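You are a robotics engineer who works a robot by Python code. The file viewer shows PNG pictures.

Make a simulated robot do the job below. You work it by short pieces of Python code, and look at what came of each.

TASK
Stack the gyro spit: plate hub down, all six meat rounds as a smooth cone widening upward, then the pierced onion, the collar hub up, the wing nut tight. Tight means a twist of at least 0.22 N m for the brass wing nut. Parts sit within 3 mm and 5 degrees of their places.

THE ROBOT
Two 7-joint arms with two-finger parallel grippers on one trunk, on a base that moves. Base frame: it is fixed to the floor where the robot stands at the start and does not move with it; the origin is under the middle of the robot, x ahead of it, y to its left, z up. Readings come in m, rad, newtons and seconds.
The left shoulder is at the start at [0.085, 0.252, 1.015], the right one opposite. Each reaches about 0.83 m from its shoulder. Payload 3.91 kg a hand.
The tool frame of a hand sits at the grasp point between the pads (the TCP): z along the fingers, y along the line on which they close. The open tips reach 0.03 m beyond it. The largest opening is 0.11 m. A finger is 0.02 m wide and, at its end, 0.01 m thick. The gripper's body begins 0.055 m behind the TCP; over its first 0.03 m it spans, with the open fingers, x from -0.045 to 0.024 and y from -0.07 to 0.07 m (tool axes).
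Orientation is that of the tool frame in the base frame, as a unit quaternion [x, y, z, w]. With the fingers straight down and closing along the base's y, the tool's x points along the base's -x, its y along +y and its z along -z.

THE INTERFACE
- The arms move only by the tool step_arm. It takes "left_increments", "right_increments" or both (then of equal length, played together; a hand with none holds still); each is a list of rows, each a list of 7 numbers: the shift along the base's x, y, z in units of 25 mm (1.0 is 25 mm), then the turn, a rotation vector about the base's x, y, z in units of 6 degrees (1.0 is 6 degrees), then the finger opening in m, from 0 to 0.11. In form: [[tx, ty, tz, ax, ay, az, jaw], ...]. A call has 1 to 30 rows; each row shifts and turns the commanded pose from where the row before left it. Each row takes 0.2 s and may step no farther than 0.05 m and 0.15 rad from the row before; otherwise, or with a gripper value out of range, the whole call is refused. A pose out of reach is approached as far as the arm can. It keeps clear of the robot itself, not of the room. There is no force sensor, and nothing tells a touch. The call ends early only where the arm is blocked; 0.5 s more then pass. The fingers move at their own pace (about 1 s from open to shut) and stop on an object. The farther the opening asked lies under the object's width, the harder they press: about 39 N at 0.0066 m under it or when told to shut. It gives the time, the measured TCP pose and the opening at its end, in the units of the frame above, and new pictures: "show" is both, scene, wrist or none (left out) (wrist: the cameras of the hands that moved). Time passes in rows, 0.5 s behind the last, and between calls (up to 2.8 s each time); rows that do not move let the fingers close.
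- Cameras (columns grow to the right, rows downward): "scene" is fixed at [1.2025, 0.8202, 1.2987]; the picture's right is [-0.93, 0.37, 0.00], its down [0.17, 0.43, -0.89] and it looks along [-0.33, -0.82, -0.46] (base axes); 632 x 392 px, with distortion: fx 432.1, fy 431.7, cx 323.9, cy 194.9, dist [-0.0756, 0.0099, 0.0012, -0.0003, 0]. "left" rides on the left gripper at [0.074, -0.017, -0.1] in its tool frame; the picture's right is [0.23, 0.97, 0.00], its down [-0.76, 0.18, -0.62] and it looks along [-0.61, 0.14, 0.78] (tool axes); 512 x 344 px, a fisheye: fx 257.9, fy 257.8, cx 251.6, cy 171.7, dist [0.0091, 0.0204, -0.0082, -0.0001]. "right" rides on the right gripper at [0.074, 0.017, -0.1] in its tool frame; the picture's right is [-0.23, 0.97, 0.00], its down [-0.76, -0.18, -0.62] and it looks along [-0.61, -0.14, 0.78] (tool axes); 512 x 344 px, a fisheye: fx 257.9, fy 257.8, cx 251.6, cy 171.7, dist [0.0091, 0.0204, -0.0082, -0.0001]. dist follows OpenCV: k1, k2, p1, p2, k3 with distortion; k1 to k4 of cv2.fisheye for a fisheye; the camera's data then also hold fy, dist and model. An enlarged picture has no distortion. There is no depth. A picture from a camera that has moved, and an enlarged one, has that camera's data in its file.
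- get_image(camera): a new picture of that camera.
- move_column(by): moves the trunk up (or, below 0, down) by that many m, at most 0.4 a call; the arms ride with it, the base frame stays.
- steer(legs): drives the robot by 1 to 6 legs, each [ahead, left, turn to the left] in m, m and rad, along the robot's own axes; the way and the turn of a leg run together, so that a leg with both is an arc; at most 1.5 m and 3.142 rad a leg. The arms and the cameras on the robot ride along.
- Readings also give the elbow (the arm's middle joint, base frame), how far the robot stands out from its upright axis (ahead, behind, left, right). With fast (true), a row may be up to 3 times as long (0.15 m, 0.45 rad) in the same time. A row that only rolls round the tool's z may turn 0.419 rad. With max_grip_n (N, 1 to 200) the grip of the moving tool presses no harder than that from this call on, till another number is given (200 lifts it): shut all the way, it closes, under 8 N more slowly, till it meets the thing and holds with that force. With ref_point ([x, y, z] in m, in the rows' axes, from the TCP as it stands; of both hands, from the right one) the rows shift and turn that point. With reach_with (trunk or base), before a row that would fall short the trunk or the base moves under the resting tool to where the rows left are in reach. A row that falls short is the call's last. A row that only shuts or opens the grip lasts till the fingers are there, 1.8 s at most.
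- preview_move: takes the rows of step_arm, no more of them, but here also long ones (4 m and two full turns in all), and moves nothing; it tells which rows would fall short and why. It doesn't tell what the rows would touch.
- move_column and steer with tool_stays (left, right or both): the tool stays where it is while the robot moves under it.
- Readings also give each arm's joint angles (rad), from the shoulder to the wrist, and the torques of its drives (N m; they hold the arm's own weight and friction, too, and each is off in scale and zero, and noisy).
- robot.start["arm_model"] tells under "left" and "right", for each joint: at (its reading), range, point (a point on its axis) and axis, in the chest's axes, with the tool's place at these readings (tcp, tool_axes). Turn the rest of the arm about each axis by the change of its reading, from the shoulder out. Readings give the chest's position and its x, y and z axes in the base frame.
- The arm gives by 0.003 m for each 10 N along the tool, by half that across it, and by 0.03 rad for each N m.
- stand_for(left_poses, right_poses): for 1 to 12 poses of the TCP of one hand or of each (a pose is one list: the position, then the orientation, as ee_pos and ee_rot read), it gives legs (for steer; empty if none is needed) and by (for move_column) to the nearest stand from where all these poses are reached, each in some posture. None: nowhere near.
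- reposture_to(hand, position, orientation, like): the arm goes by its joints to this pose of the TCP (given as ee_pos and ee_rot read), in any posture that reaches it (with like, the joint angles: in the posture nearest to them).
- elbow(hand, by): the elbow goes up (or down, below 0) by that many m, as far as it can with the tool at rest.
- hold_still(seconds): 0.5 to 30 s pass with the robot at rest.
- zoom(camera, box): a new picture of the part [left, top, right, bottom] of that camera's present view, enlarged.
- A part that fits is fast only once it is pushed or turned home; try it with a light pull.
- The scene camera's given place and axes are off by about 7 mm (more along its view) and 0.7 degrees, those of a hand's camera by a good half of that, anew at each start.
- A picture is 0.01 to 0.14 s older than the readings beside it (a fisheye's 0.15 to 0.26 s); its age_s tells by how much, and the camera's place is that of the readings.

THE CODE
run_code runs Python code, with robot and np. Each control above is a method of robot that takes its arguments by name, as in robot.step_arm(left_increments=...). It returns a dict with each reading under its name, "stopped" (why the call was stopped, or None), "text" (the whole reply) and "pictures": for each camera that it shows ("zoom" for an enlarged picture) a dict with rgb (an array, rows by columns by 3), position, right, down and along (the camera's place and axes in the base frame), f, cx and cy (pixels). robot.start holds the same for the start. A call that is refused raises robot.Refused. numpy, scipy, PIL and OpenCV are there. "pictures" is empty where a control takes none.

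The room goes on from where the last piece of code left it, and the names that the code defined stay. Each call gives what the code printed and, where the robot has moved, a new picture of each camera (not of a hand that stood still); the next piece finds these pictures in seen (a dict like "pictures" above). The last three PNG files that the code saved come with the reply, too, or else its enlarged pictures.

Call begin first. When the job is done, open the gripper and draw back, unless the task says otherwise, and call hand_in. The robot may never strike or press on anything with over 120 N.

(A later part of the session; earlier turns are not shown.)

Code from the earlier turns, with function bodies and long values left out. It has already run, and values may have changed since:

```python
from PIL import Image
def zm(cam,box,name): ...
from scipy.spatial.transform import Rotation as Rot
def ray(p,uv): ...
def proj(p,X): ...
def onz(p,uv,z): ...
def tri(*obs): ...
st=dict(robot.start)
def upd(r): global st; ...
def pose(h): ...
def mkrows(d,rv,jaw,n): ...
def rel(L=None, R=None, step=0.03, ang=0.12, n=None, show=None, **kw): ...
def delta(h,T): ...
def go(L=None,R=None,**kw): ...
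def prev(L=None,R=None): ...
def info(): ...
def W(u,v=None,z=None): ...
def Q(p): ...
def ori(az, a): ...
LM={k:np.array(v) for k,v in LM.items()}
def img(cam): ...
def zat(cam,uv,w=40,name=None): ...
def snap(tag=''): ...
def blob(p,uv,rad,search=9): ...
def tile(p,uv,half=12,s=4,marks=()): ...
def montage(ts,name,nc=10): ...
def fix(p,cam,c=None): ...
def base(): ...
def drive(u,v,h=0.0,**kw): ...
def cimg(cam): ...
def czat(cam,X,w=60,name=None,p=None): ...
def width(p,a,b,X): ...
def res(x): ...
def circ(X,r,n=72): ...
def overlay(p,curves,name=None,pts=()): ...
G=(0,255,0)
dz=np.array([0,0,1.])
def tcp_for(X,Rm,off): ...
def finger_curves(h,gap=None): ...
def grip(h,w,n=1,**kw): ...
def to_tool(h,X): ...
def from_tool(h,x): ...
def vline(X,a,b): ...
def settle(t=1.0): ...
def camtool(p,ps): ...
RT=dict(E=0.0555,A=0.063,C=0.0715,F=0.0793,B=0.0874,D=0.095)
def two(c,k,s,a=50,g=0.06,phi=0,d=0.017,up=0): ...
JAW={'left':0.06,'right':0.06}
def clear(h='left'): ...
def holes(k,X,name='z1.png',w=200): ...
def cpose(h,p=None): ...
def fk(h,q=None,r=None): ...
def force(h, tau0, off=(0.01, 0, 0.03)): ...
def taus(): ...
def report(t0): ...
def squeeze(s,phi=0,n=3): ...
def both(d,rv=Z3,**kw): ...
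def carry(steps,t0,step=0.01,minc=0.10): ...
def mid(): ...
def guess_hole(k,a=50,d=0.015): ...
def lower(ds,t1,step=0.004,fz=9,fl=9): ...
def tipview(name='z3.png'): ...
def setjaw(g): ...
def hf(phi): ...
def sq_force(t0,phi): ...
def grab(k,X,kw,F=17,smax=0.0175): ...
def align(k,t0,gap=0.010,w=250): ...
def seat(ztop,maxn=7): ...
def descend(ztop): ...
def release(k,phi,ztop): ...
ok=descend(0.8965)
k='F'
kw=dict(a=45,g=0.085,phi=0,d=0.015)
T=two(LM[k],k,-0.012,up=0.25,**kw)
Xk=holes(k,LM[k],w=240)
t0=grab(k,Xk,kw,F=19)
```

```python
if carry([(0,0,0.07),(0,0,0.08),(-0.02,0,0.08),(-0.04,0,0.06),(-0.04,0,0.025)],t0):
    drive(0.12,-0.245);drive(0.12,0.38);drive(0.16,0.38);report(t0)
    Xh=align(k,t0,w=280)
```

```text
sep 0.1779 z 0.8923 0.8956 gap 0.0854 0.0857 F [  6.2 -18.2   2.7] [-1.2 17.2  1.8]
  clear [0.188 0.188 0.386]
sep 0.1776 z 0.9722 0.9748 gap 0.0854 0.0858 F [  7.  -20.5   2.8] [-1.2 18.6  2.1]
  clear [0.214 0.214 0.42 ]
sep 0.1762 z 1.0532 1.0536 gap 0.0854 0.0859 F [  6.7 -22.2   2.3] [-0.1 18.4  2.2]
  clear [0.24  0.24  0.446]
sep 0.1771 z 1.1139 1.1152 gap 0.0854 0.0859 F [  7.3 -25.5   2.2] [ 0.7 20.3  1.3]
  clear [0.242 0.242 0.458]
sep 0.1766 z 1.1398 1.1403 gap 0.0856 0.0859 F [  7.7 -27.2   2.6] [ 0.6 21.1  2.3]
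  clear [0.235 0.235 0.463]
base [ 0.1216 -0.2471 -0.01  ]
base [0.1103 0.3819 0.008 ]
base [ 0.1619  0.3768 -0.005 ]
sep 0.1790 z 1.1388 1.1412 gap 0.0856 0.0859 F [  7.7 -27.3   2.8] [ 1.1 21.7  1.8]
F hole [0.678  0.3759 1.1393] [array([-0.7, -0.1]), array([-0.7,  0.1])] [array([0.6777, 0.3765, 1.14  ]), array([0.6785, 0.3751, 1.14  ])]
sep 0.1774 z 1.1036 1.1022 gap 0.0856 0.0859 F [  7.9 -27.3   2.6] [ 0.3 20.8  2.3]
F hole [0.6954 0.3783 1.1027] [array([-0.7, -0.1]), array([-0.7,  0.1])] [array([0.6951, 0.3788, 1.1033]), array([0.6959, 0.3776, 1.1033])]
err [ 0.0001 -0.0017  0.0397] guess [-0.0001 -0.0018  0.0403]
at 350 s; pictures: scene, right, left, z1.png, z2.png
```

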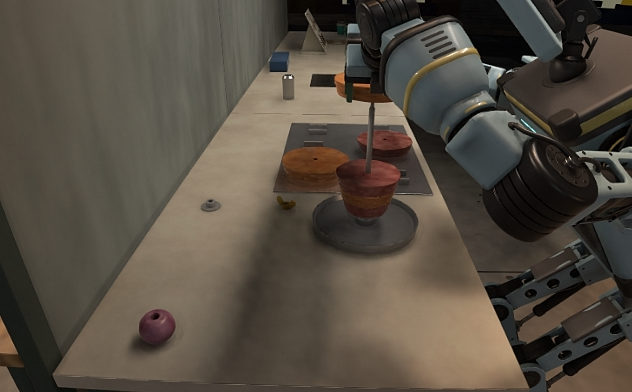

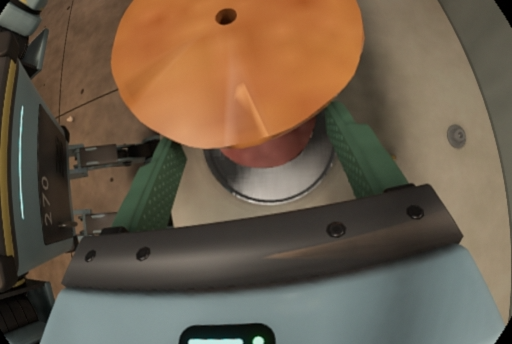

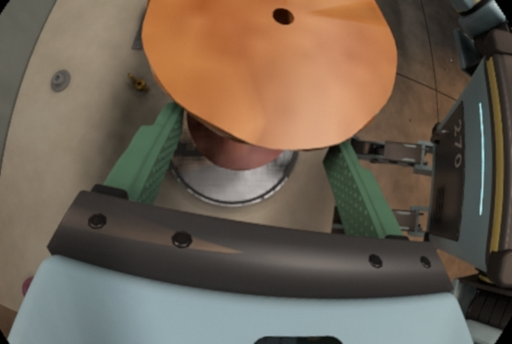

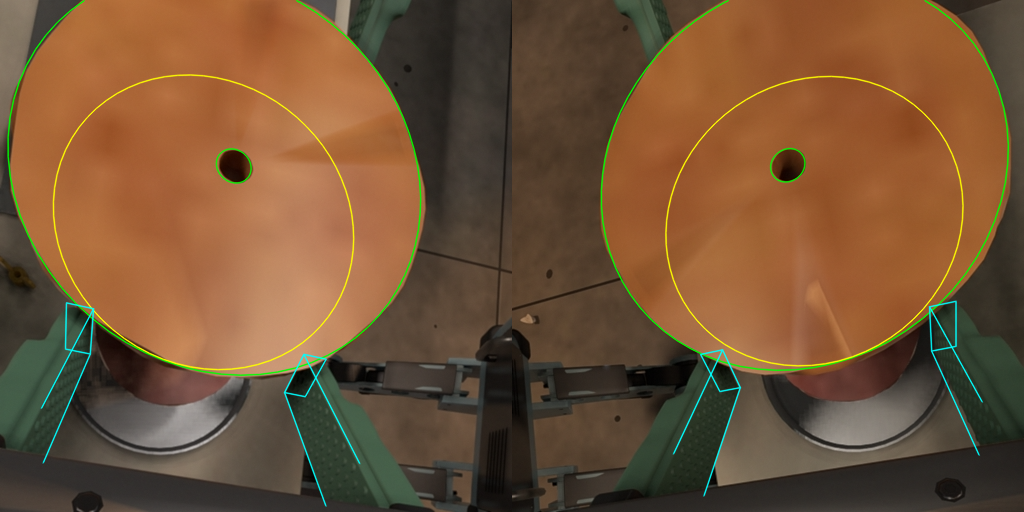

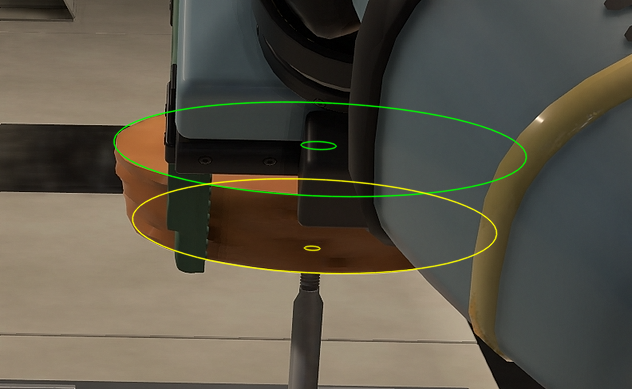

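```python
def seat(ztop,maxn=7):
    settle(0.5);t1=taus()
    for i in range(maxn):
        both(-0.002*dz,n=2)
        F=force('left',t1['left'])+force('right',t1['right']);z=guess_hole('')[2];print('%.4f'%z,np.round(F,1))
        if F[2]<-5 and z<ztop+0.003: return True
        if F[2]<-12: return False
    return False
both(W(0,0.0013,0),n=1)
ok=descend(0.9265);print(ok)
```

```text
c [ 0.0003 -0.0005  1.095 ] dz -0.0080 Fnet [-0.2 -2.1  0.5] sep 0.1772 gap 0.0856 0.0859
c [0.0002 0.0003 1.0867] dz -0.0084 Fnet [-0.6  1.6  0.1] sep 0.1774 gap 0.0856 0.086
c [ 0.0003 -0.0002  1.0795] dz -0.0072 Fnet [ 0.1 -2.3  0.9] sep 0.1764 gap 0.0856 0.0859
c [-0.     -0.0001  1.0722] dz -0.0073 Fnet [ 0.2  0.9 -1.2] sep 0.1771 gap 0.0856 0.086
c [0.0004 0.0001 1.0634] dz -0.0088 Fnet [ 0.  -1.   0.8] sep 0.1776 gap 0.0857 0.086
c [-0.0001  0.0008  1.0555] dz -0.0079 Fnet [-0.3  0.8  1. ] sep 0.1769 gap 0.0857 0.086
c [-0.0004  0.0003  1.0308] dz -0.0247 Fnet [-0.5  0.8 -0.6] sep 0.1777 gap 0.0857 0.086
c [-0.0005 -0.0003  1.0058] dz -0.0250 Fnet [-0.6 -0.2  1.1] sep 0.1768 gap 0.0857 0.086
c [-0.0009  0.0006  0.9818] dz -0.0240 Fnet [-0.8  0.4  0.1] sep 0.1758 gap 0.0857 0.086
c [-0.0011 -0.0005  0.9568] dz -0.0250 Fnet [-0.8  0.4 -0.2] sep 0.1765 gap 0.0857 0.086
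c [ 0.0008 -0.0006  0.9333] dz -0.0234 Fnet [-1.3  0.2  0.1] sep 0.1765 gap 0.0857 0.0861
0.9296 [-0.1  0.6  0.4]
0.9289 [ 0.1 -1.   0.7]
0.9267 [-0.5 -1.3 -1. ]
0.9266 [-1.4  1.1 -6.6]
True
at 365 s; pictures: scene, right, left, z1.png
```

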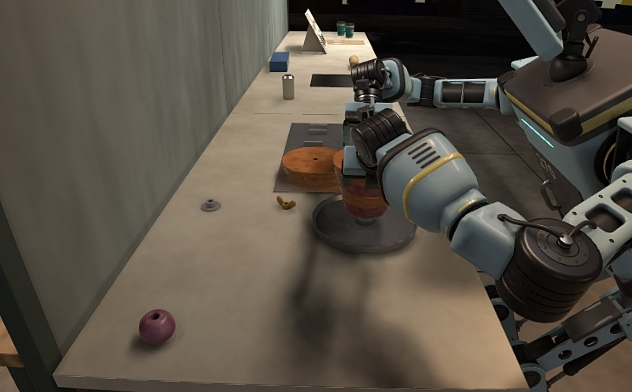

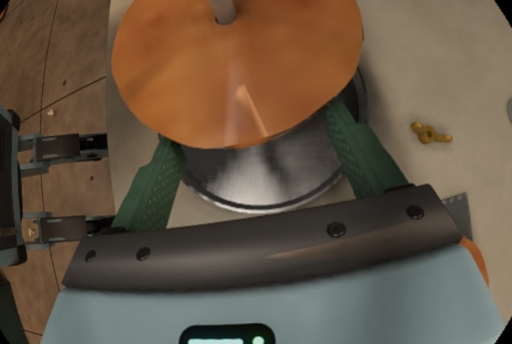

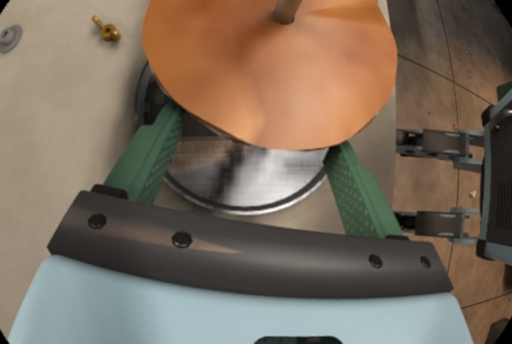

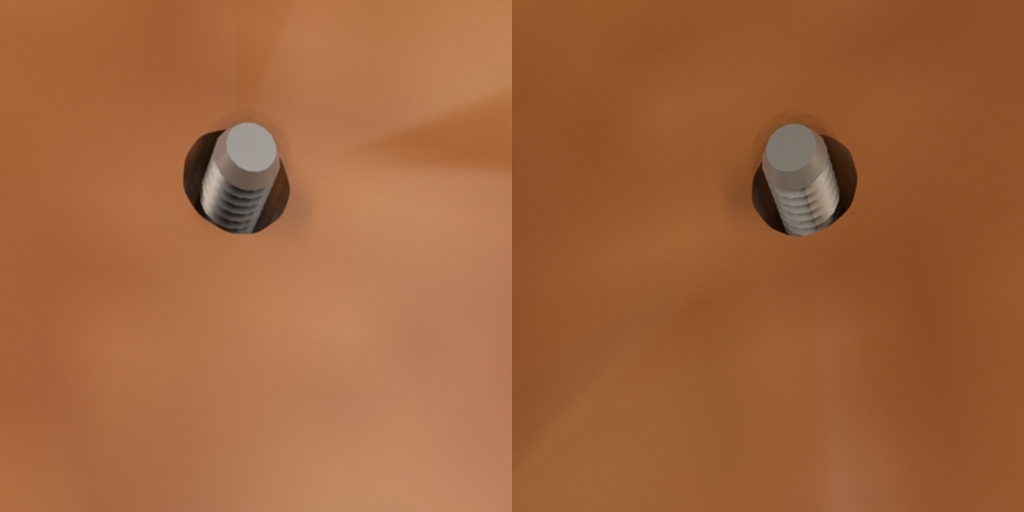

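```python
release('F',0,0.9265)
setjaw(0.095)
drive(0.09,0.38);drive(0.09,-0.075)
k='B';kw=dict(a=39,g=0.095,phi=5,d=0.015)
T=two(LM[k],k,-0.012,up=0.28,**kw);print(prev(*T));go(*T);print(clear())
print(prev(*two(LM[k],k,-0.012,up=0.0,**kw)))
for up in (0.2,0.13,0.07):
    go(*two(LM[k],k,-0.012,up=up,**kw),step=0.02);print(clear(),Q(st['left_elbow']))
    if clear().min()<0.10: break
settle(0.5)
Xk=holes(k,LM[k],w=250)
```

```text
base [0.0902 0.386  0.002 ]
base [ 0.0938 -0.0816  0.01  ]
every row is in reach
right off [-0.0028  0.0016 -0.0006] [-0.0015 -0.0013 -0.0067]
[0.227 0.213 0.252]
every row is in reach
[0.226 0.188 0.217] [0.4032 0.4076 0.9953]
[0.229 0.158 0.183] [0.3934 0.414  0.9659]
[0.236 0.132 0.146] [0.3833 0.4175 0.9382]
B hole [ 0.6162 -0.057   0.8112] [array([-0.8, -0.2]), array([-0.8,  0.1])] [array([ 0.6154, -0.0571,  0.8111]), array([ 0.6169, -0.057 ,  0.8111])]
at 384 s; pictures: scene, right, left, z2.png, z1.png
```

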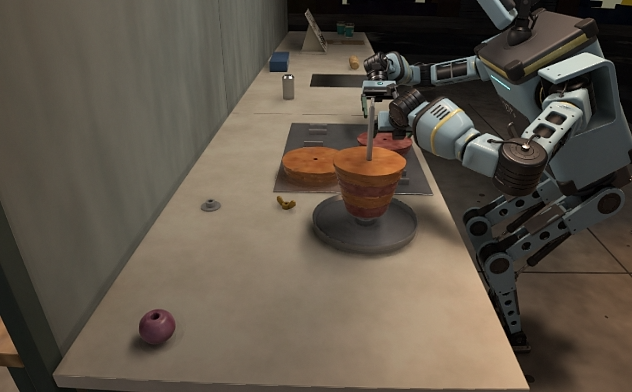

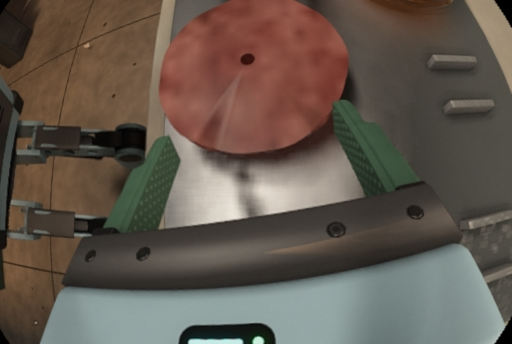

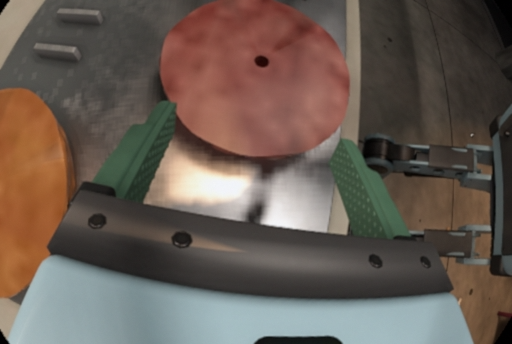

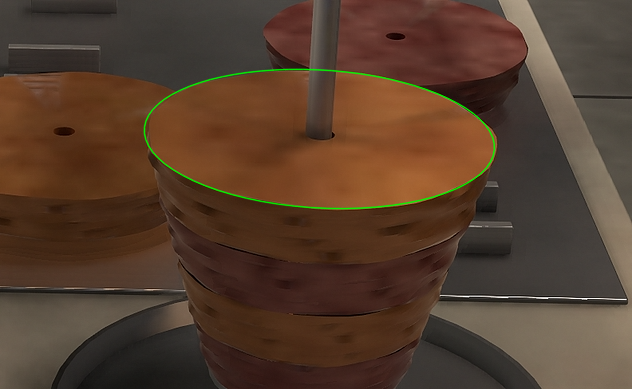

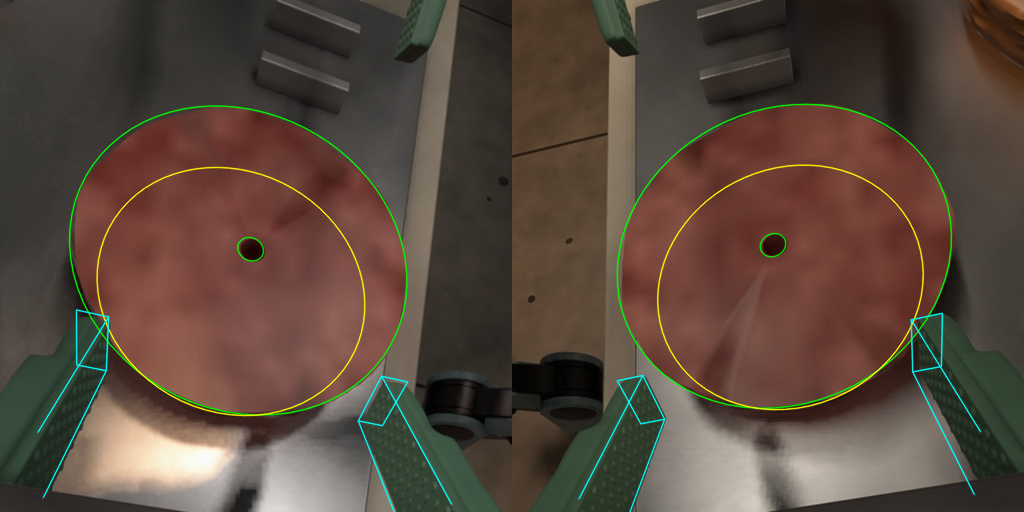

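```python
RT['B']=0.087
t0=grab(k,Xk,kw,F=21);print(clear())
Xh=holes(k,guess_hole(k),w=290);print('guess',Q(guess_hole(k)))
```

```text
left [-0.0001  0.0008  0.0007] [ 0.007  -0.0007  0.0013]
right [-0.0001 -0.0001  0.0003] [ 0.0055 -0.0015  0.0012]
s 0.0030 F 1.1 sep 0.2003 z 0.8065 0.8087 gap 0.0945 0.095 F [ 1.1 -1.3 -1.2] [ 0.5  0.9 -1. ]
s 0.0060 F 1.7 sep 0.1958 z 0.8079 0.8094 gap 0.0945 0.0951 F [ 0.3 -1.6 -1.1] [1.  1.9 0. ]
s 0.0075 F 1.7 sep 0.1915 z 0.8077 0.8091 gap 0.0945 0.0951 F [ 0.5 -0.7 -0.8] [0.8 2.8 0.5]
s 0.0090 F 4.3 sep 0.1915 z 0.8071 0.8087 gap 0.0948 0.0952 F [-0.  -3.6 -0.2] [0.9 5.1 0.5]
s 0.0105 F 8.7 sep 0.1906 z 0.8068 0.8078 gap 0.0951 0.0953 F [ 2.  -9.7  0.4] [0.8 7.7 1. ]
s 0.0120 F 13.9 sep 0.1880 z 0.8070 0.8076 gap 0.0956 0.0957 F [  4.5 -16.3  -0.6] [ 0.6 11.3  2.3]
s 0.0135 F 15.8 sep 0.1883 z 0.8068 0.8074 gap 0.0958 0.0961 F [  4.1 -15.9   1.1] [ 1.  15.4  1.9]
s 0.0150 F 17.3 sep 0.1864 z 0.8055 0.8075 gap 0.0958 0.0961 F [  4.5 -18.2   0.7] [ 0.8 16.2  1.7]
s 0.0165 F 16.8 sep 0.1858 z 0.8048 0.8069 gap 0.0958 0.0961 F [  4.5 -18.1   0.2] [ 0.2 15.3  2.1]
s 0.0180 F 16.5 sep 0.1793 z 0.8049 0.8074 gap 0.0957 0.096 F [  4.4 -17.7   1.1] [ 0.4 15.1  2.2]
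sep 0.1803 z 0.8212 0.8218 gap 0.0958 0.096 F [  4.8 -17.    1.3] [ 0.2 14.3  3.1]
[0.233 0.133 0.147]
B hole [ 0.6188 -0.0554  0.8378] [array([-0.2, -0. ]), array([-0.2,  0. ])] [array([ 0.6175, -0.0711,  0.8249]), array([ 0.6153, -0.0404,  0.8249])]
guess [ 0.618  -0.0565  0.8249]
at 399 s; pictures: scene, right, left, z1.png
```

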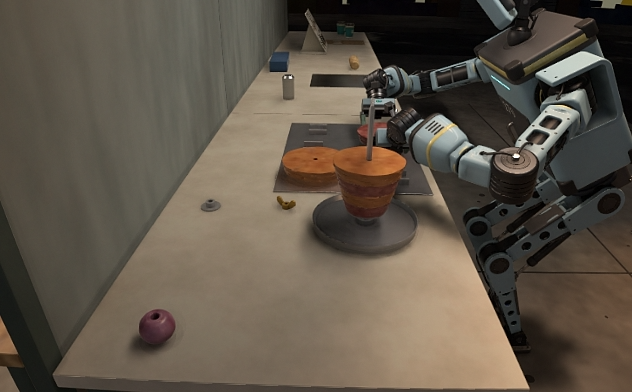

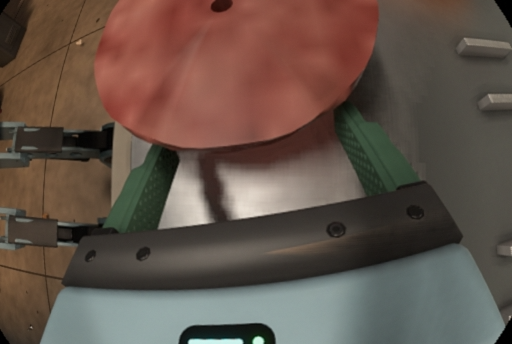

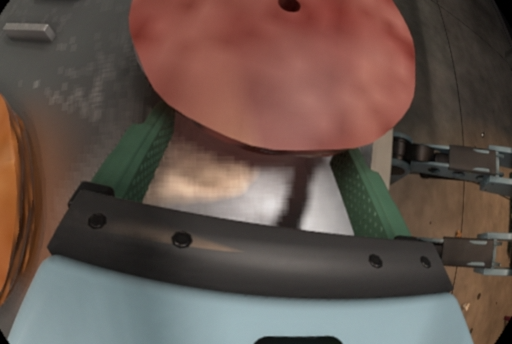

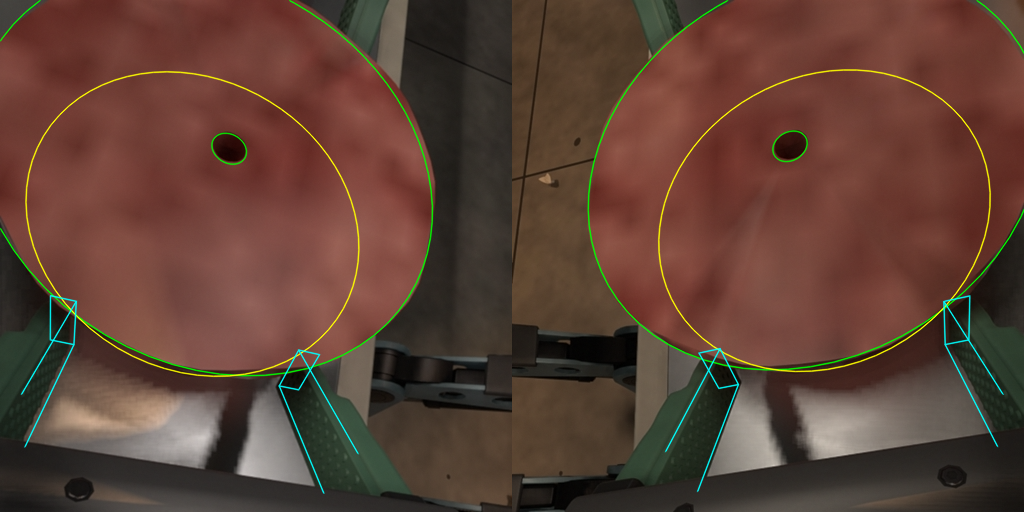

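```python
both(W(-0.002,-0.001,0),n=2)
t1=taus()
for i in range(9):
    both(-0.003*dz,n=2);F=force('left',t1['left'])+force('right',t1['right']);print('%.4f'%mid()[2],np.round(F,1))
    if F[2]<-5: break
squeeze(-0.004,5,n=4);report(t0);squeeze(-0.006,5,n=5);report(t0);squeeze(-0.016,5,n=4)
both(0.08*dz,step=0.015);settle(0.5)
Xk=holes(k,LM[k],w=250)
```

```text
0.8180 [-0.2  1.7  0.8]
0.8153 [ 0.2 -0.2  0.6]
0.8131 [-0.2  0.5  0.1]
0.8097 [-0.7  0.6  1. ]
0.8063 [-0.7  0.9  0.4]
0.8036 [-1.5  3.   1.2]
0.8004 [-1.   1.2  0.5]
0.7977 [-1.3  2.5  0.6]
0.7945 [-1.7  2.6  1. ]
sep 0.1780 z 0.7930 0.7945 gap 0.095 0.0954 F [ 0.5 -4.   2.7] [0.4 4.6 2.7]
sep 0.1866 z 0.7949 0.7979 gap 0.0946 0.0949 F [ 0.2 -1.1 -1.1] [0.1 1.  0.3]
B hole [ 0.6145 -0.0581  0.8126] [array([-0.4, -0.1]), array([-0.4,  0.1])] [array([ 0.6141, -0.0593,  0.8111]), array([ 0.6146, -0.057 ,  0.8111])]
at 413 s; pictures: scene, right, left, z1.png
```

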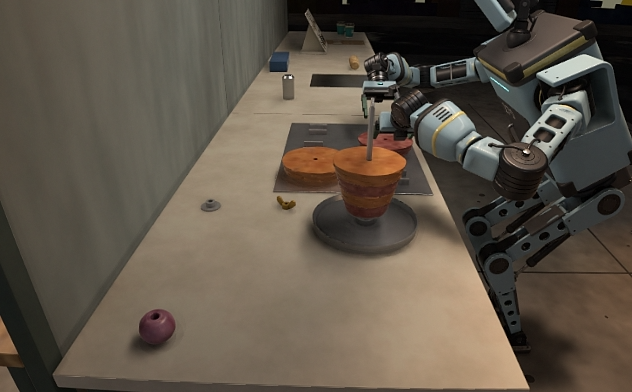

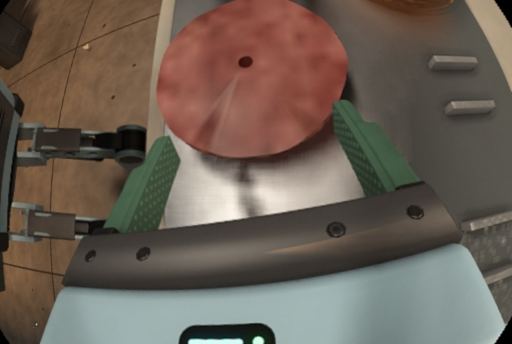

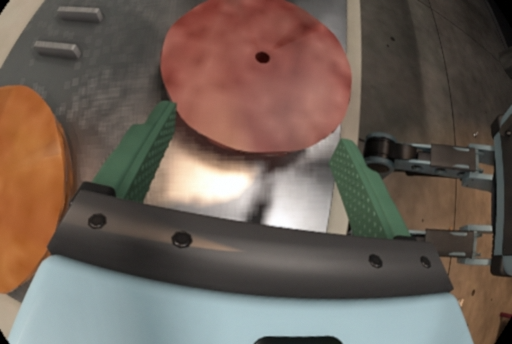

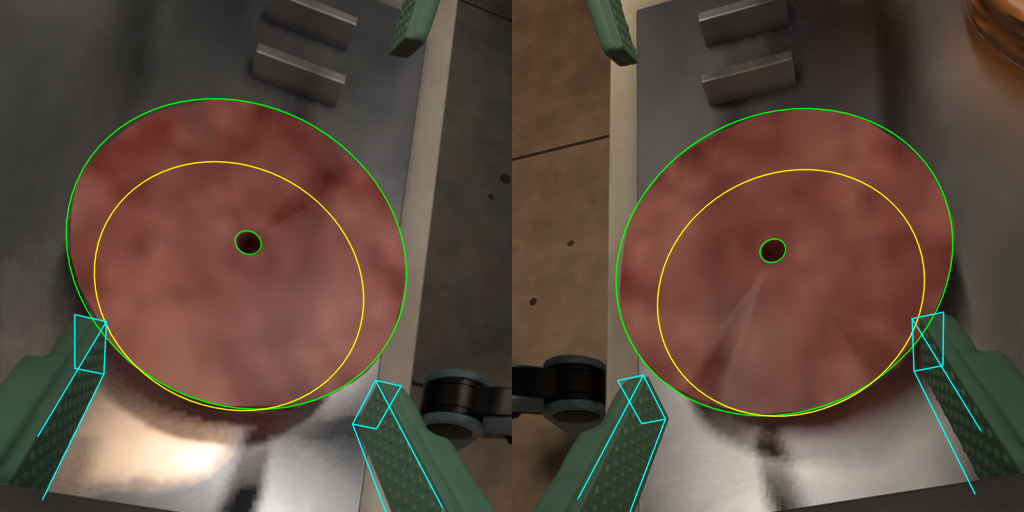

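```python
def holes(k,X,name='z1.png',w=290):
    o=[];zs=[]
    for h in ('left','right'):
        z=czat(h,X,w);zs.append(z)
        t=(X-z['position'])@z['along'];b=blob(z,proj(z,X),z['f']*0.0062/t,search=35)
        if b is not None: o.append((z,b))
        else: print('no hole',h,proj(z,X))
    if len(o)==2:
        Xn,e=tri(*o);print(k,'hole',Q(Xn),e,[Q(onz(p,b,X[2])) for p,b in o])
    else: Xn=onz(*o[0],X[2]) if o else X;print(k,'single',Q(Xn))
    Image.fromarray(np.hstack([overlay(z,[(circ(Xn,RT[k]),G),(circ(Xn,0.0067),G)]+finger_curves(h)) for h,z in zip(('left','right'),zs)])).save(name)
    return Xn
def guess_hole(k=None):
    c=(from_tool('left',[0.01,0,0.03])+from_tool('right',[0.01,0,0.03]))/2
    return c+DEPTH*dz
DEPTH=0.014
setjaw(0.105)
kw=dict(a=48,g=0.105,phi=5,d=DEPTH)
Xk[2]=0.811
go(*two(Xk,k,-0.012,up=0.06,**kw),step=0.02);settle(0.5)
t0=grab(k,Xk,kw,F=15,smax=0.015);print(clear())
Xh=holes(k,guess_hole(k));print('guess',Q(guess_hole(k)))
```

```text
left [-0.0002  0.002   0.0001] [-0.0037 -0.0015 -0.0018]
right [ 0.0002 -0.0009  0.0011] [ 0.0005 -0.0016 -0.0003]
s 0.0030 F 0.9 sep 0.1908 z 0.8112 0.8141 gap 0.1045 0.1049 F [ 0.8 -1.5 -1.8] [-0.3  0.1 -0.1]
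s 0.0060 F 0.7 sep 0.1855 z 0.8114 0.8126 gap 0.1045 0.1049 F [ 0.2 -0.8 -1. ] [ 0.3  0.7 -0.7]
s 0.0075 F 1.9 sep 0.1821 z 0.8117 0.8126 gap 0.1045 0.105 F [ 0.7 -0.7 -0.4] [ 0.6  3.1 -1.3]
s 0.0090 F 5.6 sep 0.1800 z 0.8116 0.8134 gap 0.105 0.1051 F [ 1.3 -4.3 -0.6] [ 0.7  6.8 -1.1]
s 0.0105 F 8.7 sep 0.1796 z 0.8116 0.8134 gap 0.1051 0.1055 F [ 3.1 -9.1 -0.2] [ 0.2  8.1 -0.3]
s 0.0120 F 14.7 sep 0.1807 z 0.8115 0.8141 gap 0.1055 0.1057 F [  5.1 -15.   -0.5] [ 0.8 14.1 -1.6]
sep 0.1793 z 0.8256 0.8277 gap 0.1055 0.1057 F [  5.4 -14.5   2.4] [-0.1 11.6  2.1]
[0.213 0.141 0.17 ]
B hole [ 0.6164 -0.057   0.8247] [array([-1.2, -0.2]), array([-1.2,  0.2])] [array([ 0.6159, -0.0571,  0.8247]), array([ 0.6168, -0.0569,  0.8247])]
guess [ 0.6147 -0.0567  0.8247]
at 427 s; pictures: scene, right, left, z1.png
```

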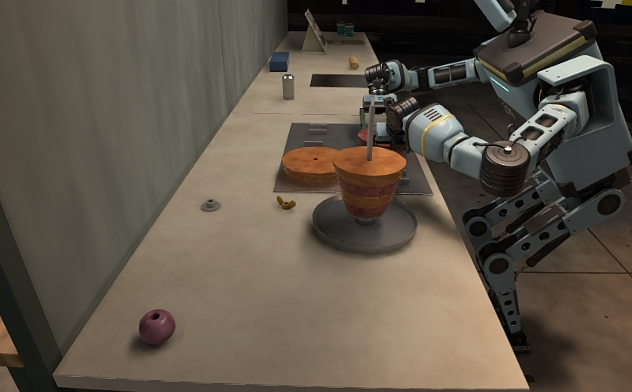

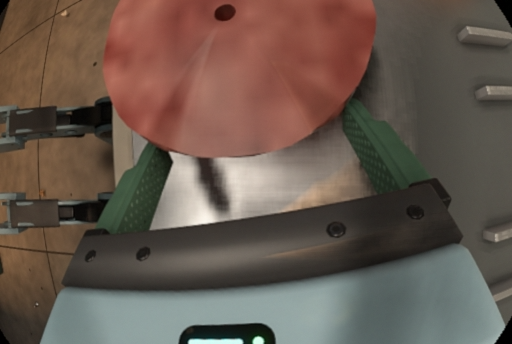

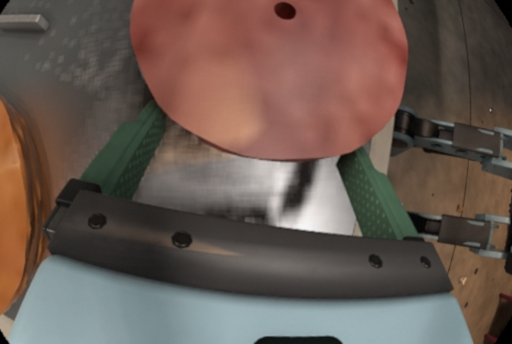

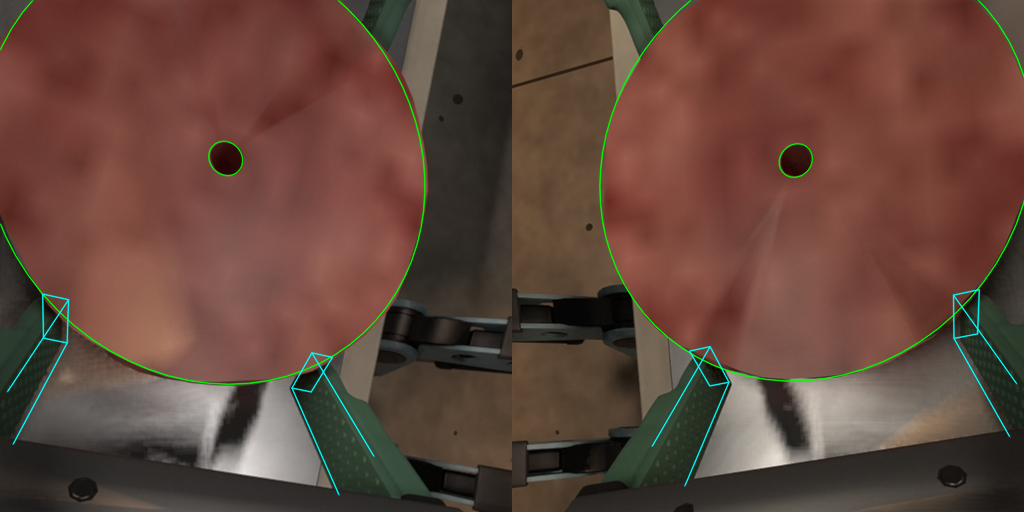

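```python
squeeze(0.001,5);settle(2.0);report(t0)
Xh=holes(k,guess_hole(k));slip=Xh[2]-guess_hole()[2];print('slip',slip)
if abs(slip)<0.002 and carry([(0,0,0.07),(0,0,0.08),(0,0,0.08),(0,0,0.085)],t0):
    drive(0.09,0.36);drive(0.16,0.36);report(t0)
    Xh=align(k,t0,w=290)
```

```text
sep 0.1794 z 0.8250 0.8273 gap 0.1055 0.1056 F [  5.6 -18.1   2. ] [-0.1 15.4  2. ]
B hole [ 0.616  -0.0571  0.8246] [array([-2.8, -0.5]), array([-2.7,  0.4])] [array([ 0.6149, -0.0577,  0.8241]), array([ 0.617 , -0.0568,  0.8241])]
slip 0.00045333863472563074
sep 0.1801 z 0.8939 0.8966 gap 0.1055 0.1057 F [  5.5 -17.7   3.4] [-0.3 15.2  2.4]
  clear [0.198 0.152 0.198]
sep 0.1800 z 0.9748 0.9772 gap 0.1055 0.1057 F [  6.1 -18.5   3.4] [ 0.1 14.3  2.7]
  clear [0.197 0.178 0.249]
sep 0.1790 z 1.0549 1.0563 gap 0.1056 0.1057 F [  6.1 -19.8   4.6] [ 0.5 16.   3. ]
  clear [0.199 0.198 0.28 ]
sep 0.1802 z 1.1404 1.1424 gap 0.1056 0.1057 F [  5.  -19.9   3.4] [ 1.6 15.6  2.6]
  clear [0.233 0.233 0.327]
base [ 0.0859  0.3535 -0.001 ]
base [ 0.162   0.3619 -0.006 ]
sep 0.1820 z 1.1404 1.1423 gap 0.1056 0.1057 F [  5.3 -20.6   3.8] [ 1.  16.6  1.7]
B hole [0.6869 0.3826 1.14  ] [array([-2.5, -0.5]), array([-2.4,  0.3])] [array([0.6859, 0.382 , 1.1395]), array([0.6878, 0.383 , 1.1395])]
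sep 0.1790 z 1.1030 1.1052 gap 0.1056 0.1058 F [  4.9 -19.2   3.7] [ 1.1 14.4  2.9]
B hole [0.695  0.3786 1.1019] [array([-0.9, -0.2]), array([-0.9,  0.1])] [array([0.6947, 0.3787, 1.1021]), array([0.6954, 0.3784, 1.1021])]
err [-0.0003 -0.0014  0.0389] guess [-0.0006 -0.001   0.0391]
at 461 s; pictures: scene, right, left, z1.png, z2.png
```

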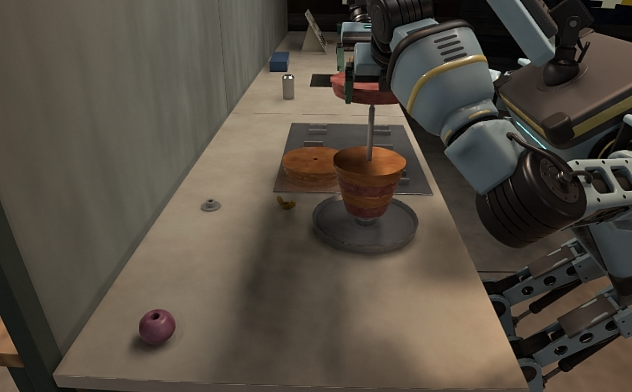

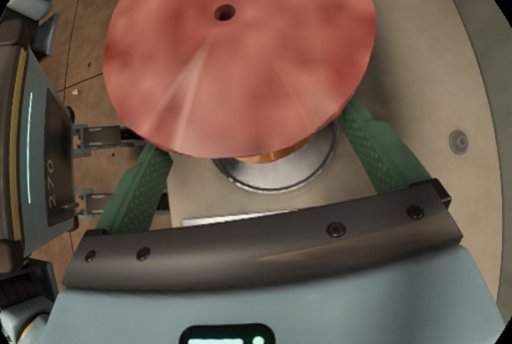

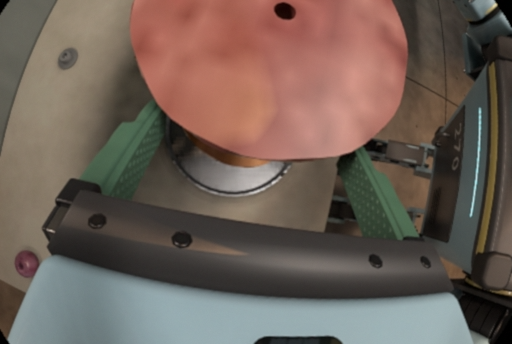

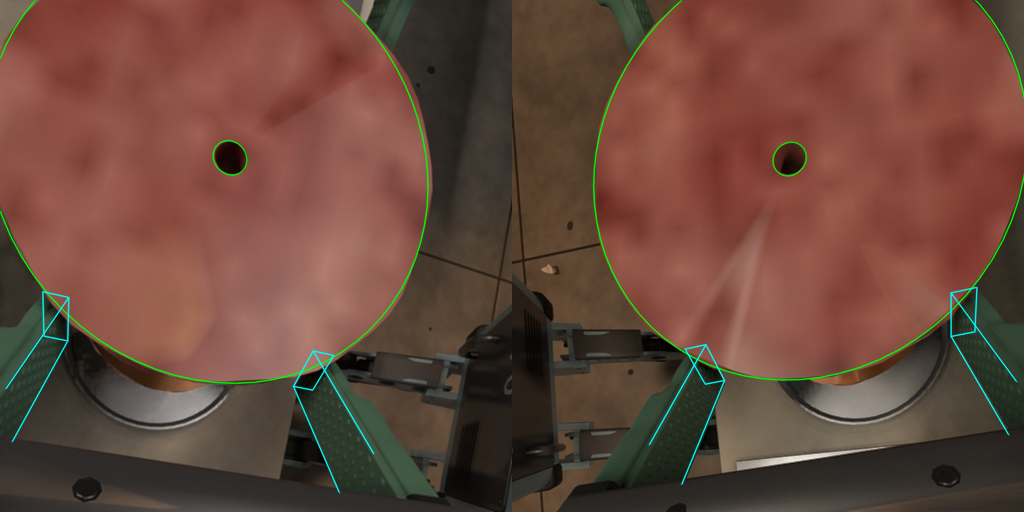

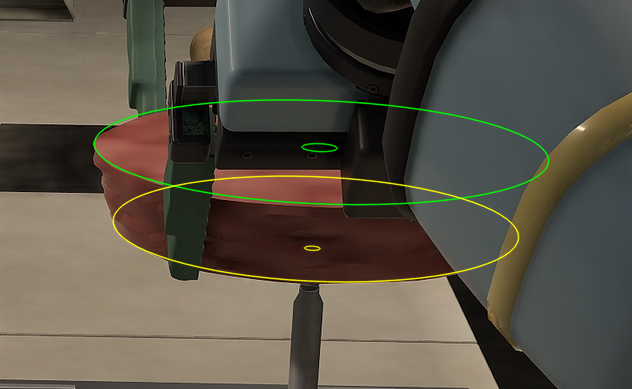

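```python
both(W(0.0003,0.0011,0),n=1)
ok=descend(0.9565);print(ok)
```

```text
c [-0.0007 -0.0004  1.0936] dz -0.0086 Fnet [1.1 0.7 0.8] sep 0.1811 gap 0.1056 0.1058
c [-0.0002 -0.0001  1.0866] dz -0.0070 Fnet [-0.3 -0.4 -1.1] sep 0.1804 gap 0.1056 0.1058
c [-0.0002 -0.0006  1.0789] dz -0.0077 Fnet [0.2 0.2 1.2] sep 0.1804 gap 0.1053 0.1058
c [ 0.0004 -0.      1.0702] dz -0.0088 Fnet [0.  0.2 0.1] sep 0.1793 gap 0.1053 0.1058
c [-0.0003 -0.0003  1.062 ] dz -0.0083 Fnet [-0.8 -2.7 -0.4] sep 0.1790 gap 0.1053 0.1058
c [-0.0006 -0.0004  1.0543] dz -0.0077 Fnet [-1.6  3.1 -0.6] sep 0.1810 gap 0.1053 0.1058
c [ 0.0006 -0.0003  1.0315] dz -0.0228 Fnet [0.9 0.8 0.7] sep 0.1811 gap 0.1053 0.1058
c [-0.0002 -0.0003  1.0083] dz -0.0232 Fnet [-0.6 -2.5 -0.7] sep 0.1801 gap 0.1053 0.1058
c [-0.0005  0.0003  0.9849] dz -0.0234 Fnet [-1.2  1.3  0.8] sep 0.1811 gap 0.1054 0.1058
c [-0.0004 -0.0002  0.9615] dz -0.0233 Fnet [-0.1  1.   1.2] sep 0.1791 gap 0.1054 0.1058
0.9607 [ 0.6  0.6 -1. ]
0.9582 [ 0.8  1.9 -1. ]
0.9564 [-0.7  0.7 -2.8]
0.9562 [-1.   2.  -9.6]
True
at 475 s; pictures: scene, right, left, z1.png
```

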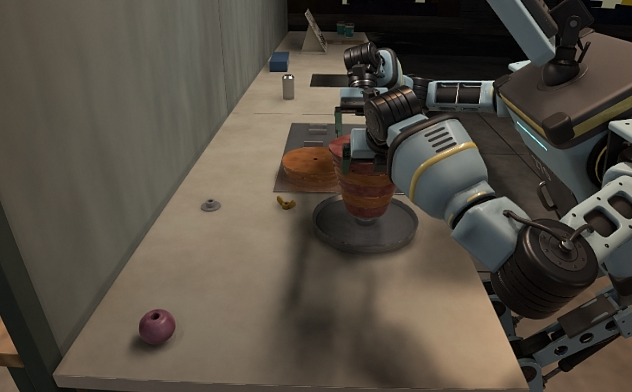

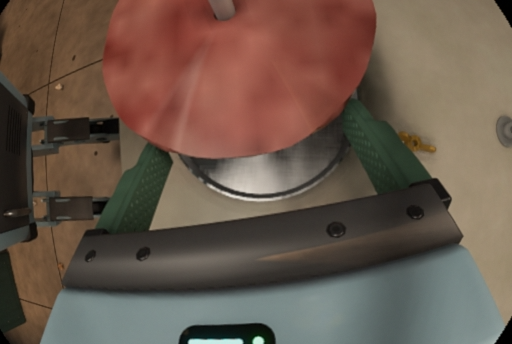

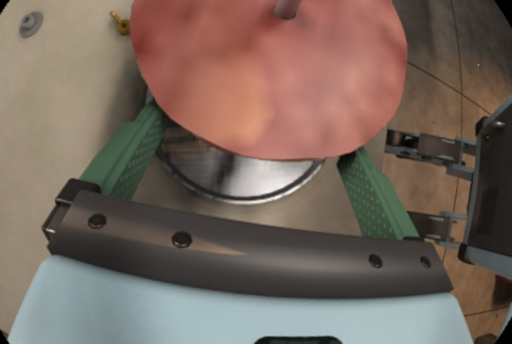

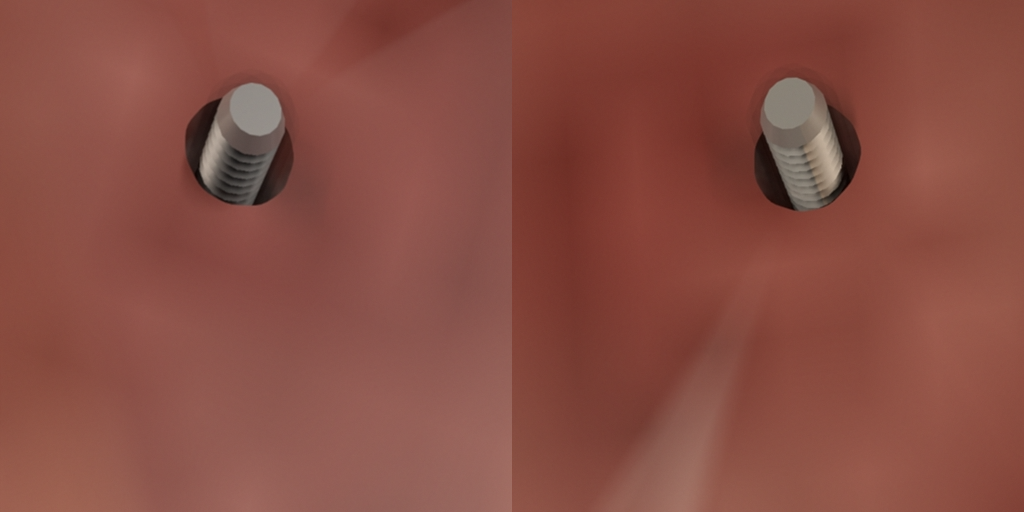

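```python
release('B',5,0.9565)
drive(0.10,0.36);drive(0.10,-0.11);drive(0.10,-0.11,np.radians(45));drive(0.18,-0.11,np.radians(45))
info()
```

```text
base [0.1033 0.3591 0.005 ]
base [ 0.0962 -0.1093  0.    ]
base [ 0.1002 -0.1134  0.778 ]
base [ 0.1858 -0.107   0.788 ]
time 491.7
left_ee_pos [0.4992, 0.116, 1.149]
left_ee_rot [0.775, -0.532, 0.283, 0.192]
left_finger_gap 0.1048
left_joint angles [2.367, 0.714, -0.909, 1.707, -1.0, 1.649, -0.293]
left_joint torques [19.53, -3.29, 9.02, -0.11, 0.21, -0.94, 0.02]
left_elbow [0.2811, 0.3697, 1.081]
right_ee_pos [0.5843, -0.1071, 1.1491]
right_ee_rot [0.533, 0.774, 0.195, -0.282]
right_finger_gap 0.1051
right_joint angles [2.314, 0.592, -0.831, 1.703, -1.089, 1.665, -0.211]
right_joint torques [16.74, -0.67, 5.73, -1.16, 0.11, -0.75, -0.04]
right_elbow [0.6148, -0.4364, 1.0722]
robot x, y, heading [0.1253, -0.174, 0.364]
stands out [0.525, 0.319, 0.533, 0.5]
chest position [0.1851, -0.1513, 1.0257]
trunk travel left (down, up) [-0.274, 0.24]
at 492 s; pictures: scene, right, left, z2.png
```

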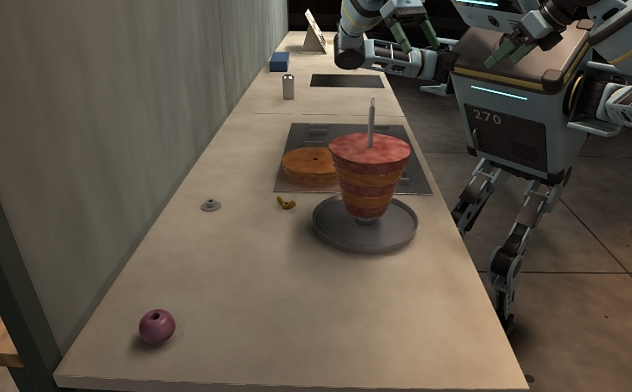

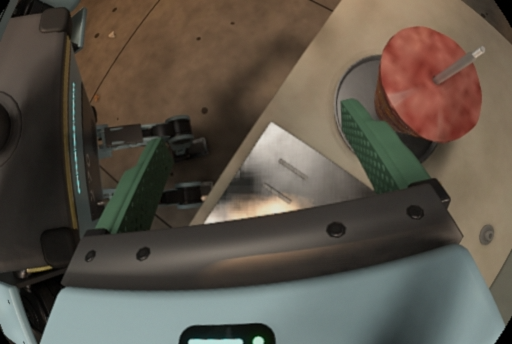

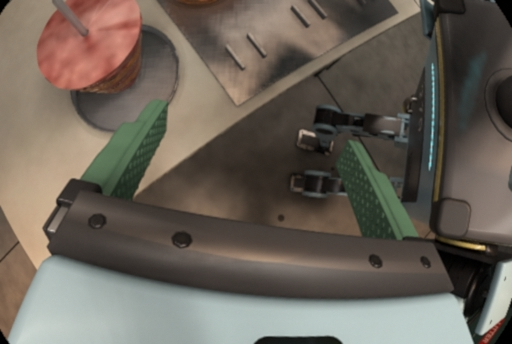

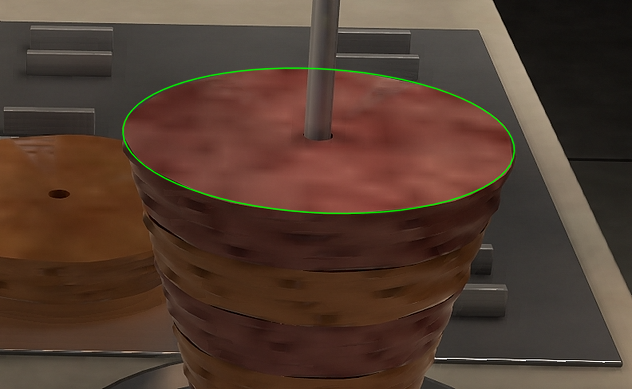

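```python
drive(0.24,-0.11,np.radians(45))
setjaw(0.109)
k='D';kw=dict(a=53,g=0.109,phi=66,d=DEPTH)
def prevpath(Ts):
    rows={'left':[],'right':[]}
    cur={h:pose(h) for h in rows};n=30//len(Ts)
    for T in Ts:
        for h,t in zip(('left','right'),T):
            rows[h]+=mkrows(t[0]-cur[h][0],Rot.from_matrix(t[1]@cur[h][1].T).as_rotvec(),JAW[h],n);cur[h]=t
    return robot.preview_move(left_increments=rows['left'],right_increments=rows['right'])['text']
Ta=two(W(0.72,0.04,0.811),k,-0.012,up=0.2,**dict(kw,phi=58))
Tb=two(LM[k],k,-0.012,up=0.07,**kw);Tc=two(LM[k],k,-0.012,up=0.0,**kw)
print(prevpath([Ta,Tb,Tc]))
```

```text
base [ 0.2337 -0.1158  0.784 ]
every row is in reach
at 494 s; pictures: scene, right, left
```

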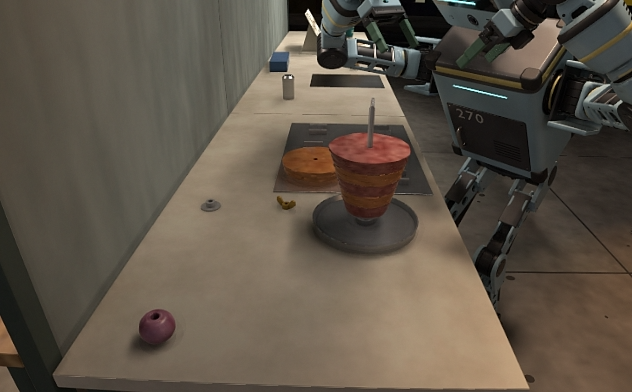

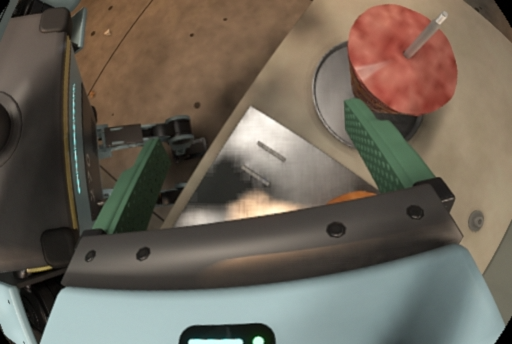

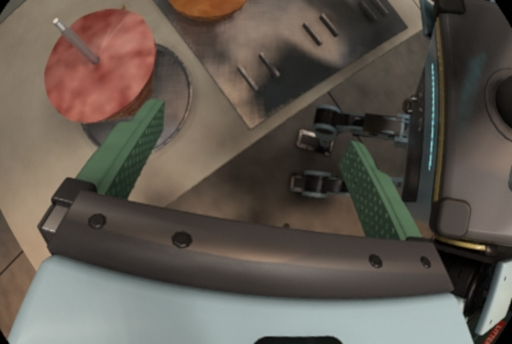

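```python
go(*Ta,step=0.025);print(clear(),clear('right'),Q(st['left_elbow']))
for up in (0.14,0.07):
    go(*two(LM[k],k,-0.012,up=up,**kw),step=0.02);print(clear(),clear('right'),Q(st['left_elbow']))
    if clear().min()<0.10: break
settle(0.5)
Xk=holes(k,LM[k],w=290);info()
```

```text
[0.307 0.262 0.224] [0.564 0.47  0.379] [0.3272 0.3752 1.0802]
[0.267 0.172 0.126] [0.475 0.425 0.343] [0.3565 0.358  1.0442]
[0.258 0.126 0.108] [0.482 0.409 0.337] [0.3562 0.3583 1.0075]
D hole [0.8264 0.1175 0.8113] [array([-1.7, -0.4]), array([-1.7,  0.3])] [array([0.8263, 0.1163, 0.8107]), array([0.8265, 0.1184, 0.8107])]
time 500.9
left_ee_pos [0.7281, -0.1513, 0.8837]
left_ee_rot [0.867, -0.388, 0.286, 0.128]
left_finger_gap 0.1089
left_joint angles [2.149, 0.086, -1.461, 1.494, -1.751, 1.051, 0.229]
left_joint torques [23.74, -2.33, 12.17, 1.2, 0.04, -0.84, -0.05]
left_elbow [0.4721, 0.18, 1.0075]
right_ee_pos [0.8763, -0.3158, 0.886]
right_ee_rot [0.388, 0.866, 0.13, -0.288]
right_finger_gap 0.1088
right_joint angles [2.073, 0.709, -1.187, 0.789, -1.211, 1.894, -1.735]
right_joint torques [19.96, 0.55, 5.24, 1.73, 0.53, -0.02, 0.02]
right_elbow [0.6599, -0.4924, 0.9943]
robot x, y, heading [0.1656, -0.2018, 0.36]
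stands out [0.71, 0.319, 0.318, 0.545]
chest position [0.2329, -0.1769, 1.0266]
trunk travel left (down, up) [-0.274, 0.24]
at 501 s; pictures: scene, right, left, z1.png
```

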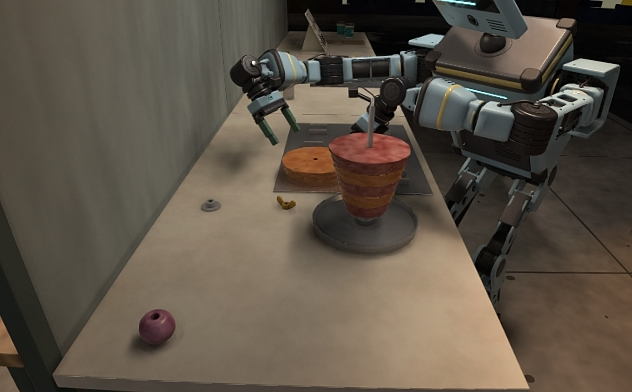

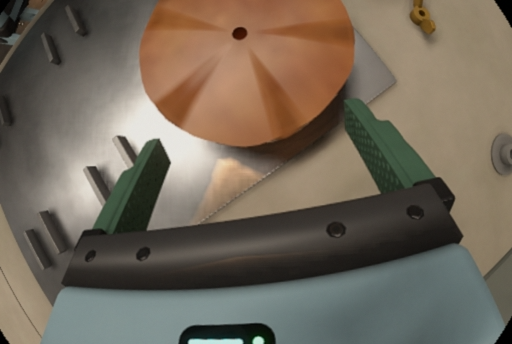

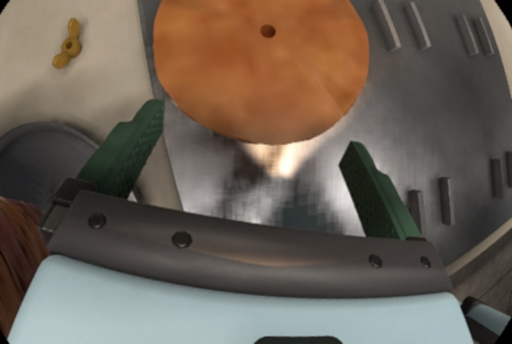

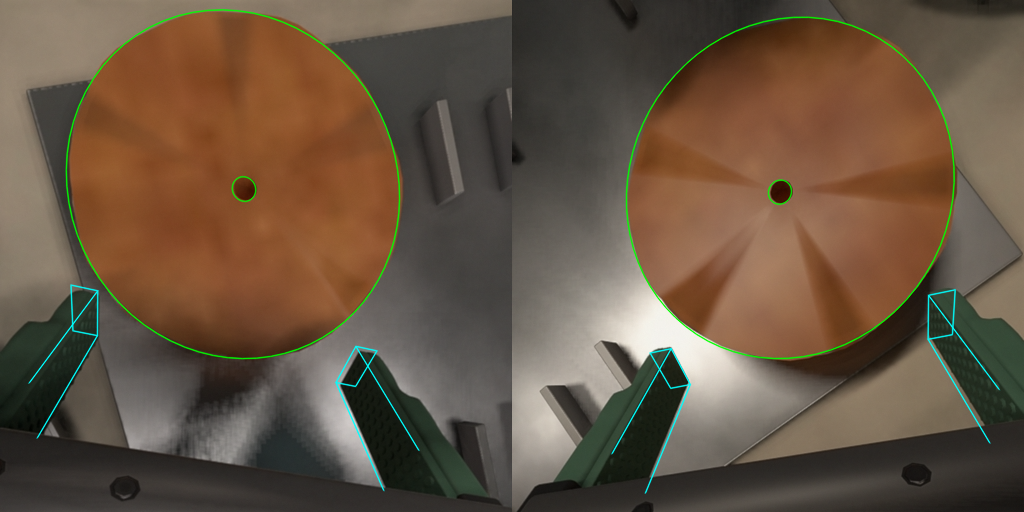

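```python
t0=grab(k,Xk,kw,F=17,smax=0.015);print(clear())
Xh=holes(k,guess_hole(k));print('guess',Q(guess_hole(k)))
```

```text
right off [0.0012 0.     0.0028] [0.0011 0.0032 0.0001]
left [0.0016 0.0006 0.0007] [ 0.0018  0.0001 -0.0001]
right [-0.0003 -0.002   0.0002] [-0.0028 -0.0024  0.0005]
s 0.0030 F 0.5 sep 0.2042 z 0.8156 0.8145 gap 0.1089 0.1088 F [ 0.4 -0.2 -0.2] [-0.5  0.5 -0.6]
s 0.0060 F 4.3 sep 0.2000 z 0.8157 0.8161 gap 0.1087 0.1095 F [ 4.2 -0.   0.3] [-5.4 -0.6  0.3]
s 0.0075 F 5.3 sep 0.1972 z 0.8158 0.8154 gap 0.1093 0.1094 F [5.2 1.3 2.9] [-7.3 -0.6  0.1]
s 0.0090 F 8.2 sep 0.1968 z 0.8159 0.8154 gap 0.1093 0.1095 F [8.1 0.4 3.2] [-10.    0.2   0.1]
s 0.0105 F 12.0 sep 0.1941 z 0.8159 0.8149 gap 0.1093 0.1098 F [12.7 -2.4  2. ] [-12.6  -0.3   0.7]
s 0.0120 F 15.5 sep 0.1940 z 0.8159 0.8150 gap 0.1096 0.1099 F [16.8 -2.9  1.6] [-15.6   0.7   0.1]
s 0.0135 F 20.4 sep 0.1924 z 0.8149 0.8151 gap 0.1096 0.1099 F [23.3 -6.  -1.9] [-18.4   0.6   1.1]
sep 0.1938 z 0.8278 0.8276 gap 0.1097 0.1102 F [18.7 -4.1  7.2] [-18.6   1.1   3.3]
[0.246 0.1   0.102]
D hole [0.8277 0.1179 0.8234] [array([-3.3, -0.7]), array([-3.2,  0.6])] [array([0.8274, 0.1166, 0.8232]), array([0.8282, 0.1191, 0.8232])]
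guess [0.8274 0.1169 0.8232]
at 514 s; pictures: scene, right, left, z1.png
```

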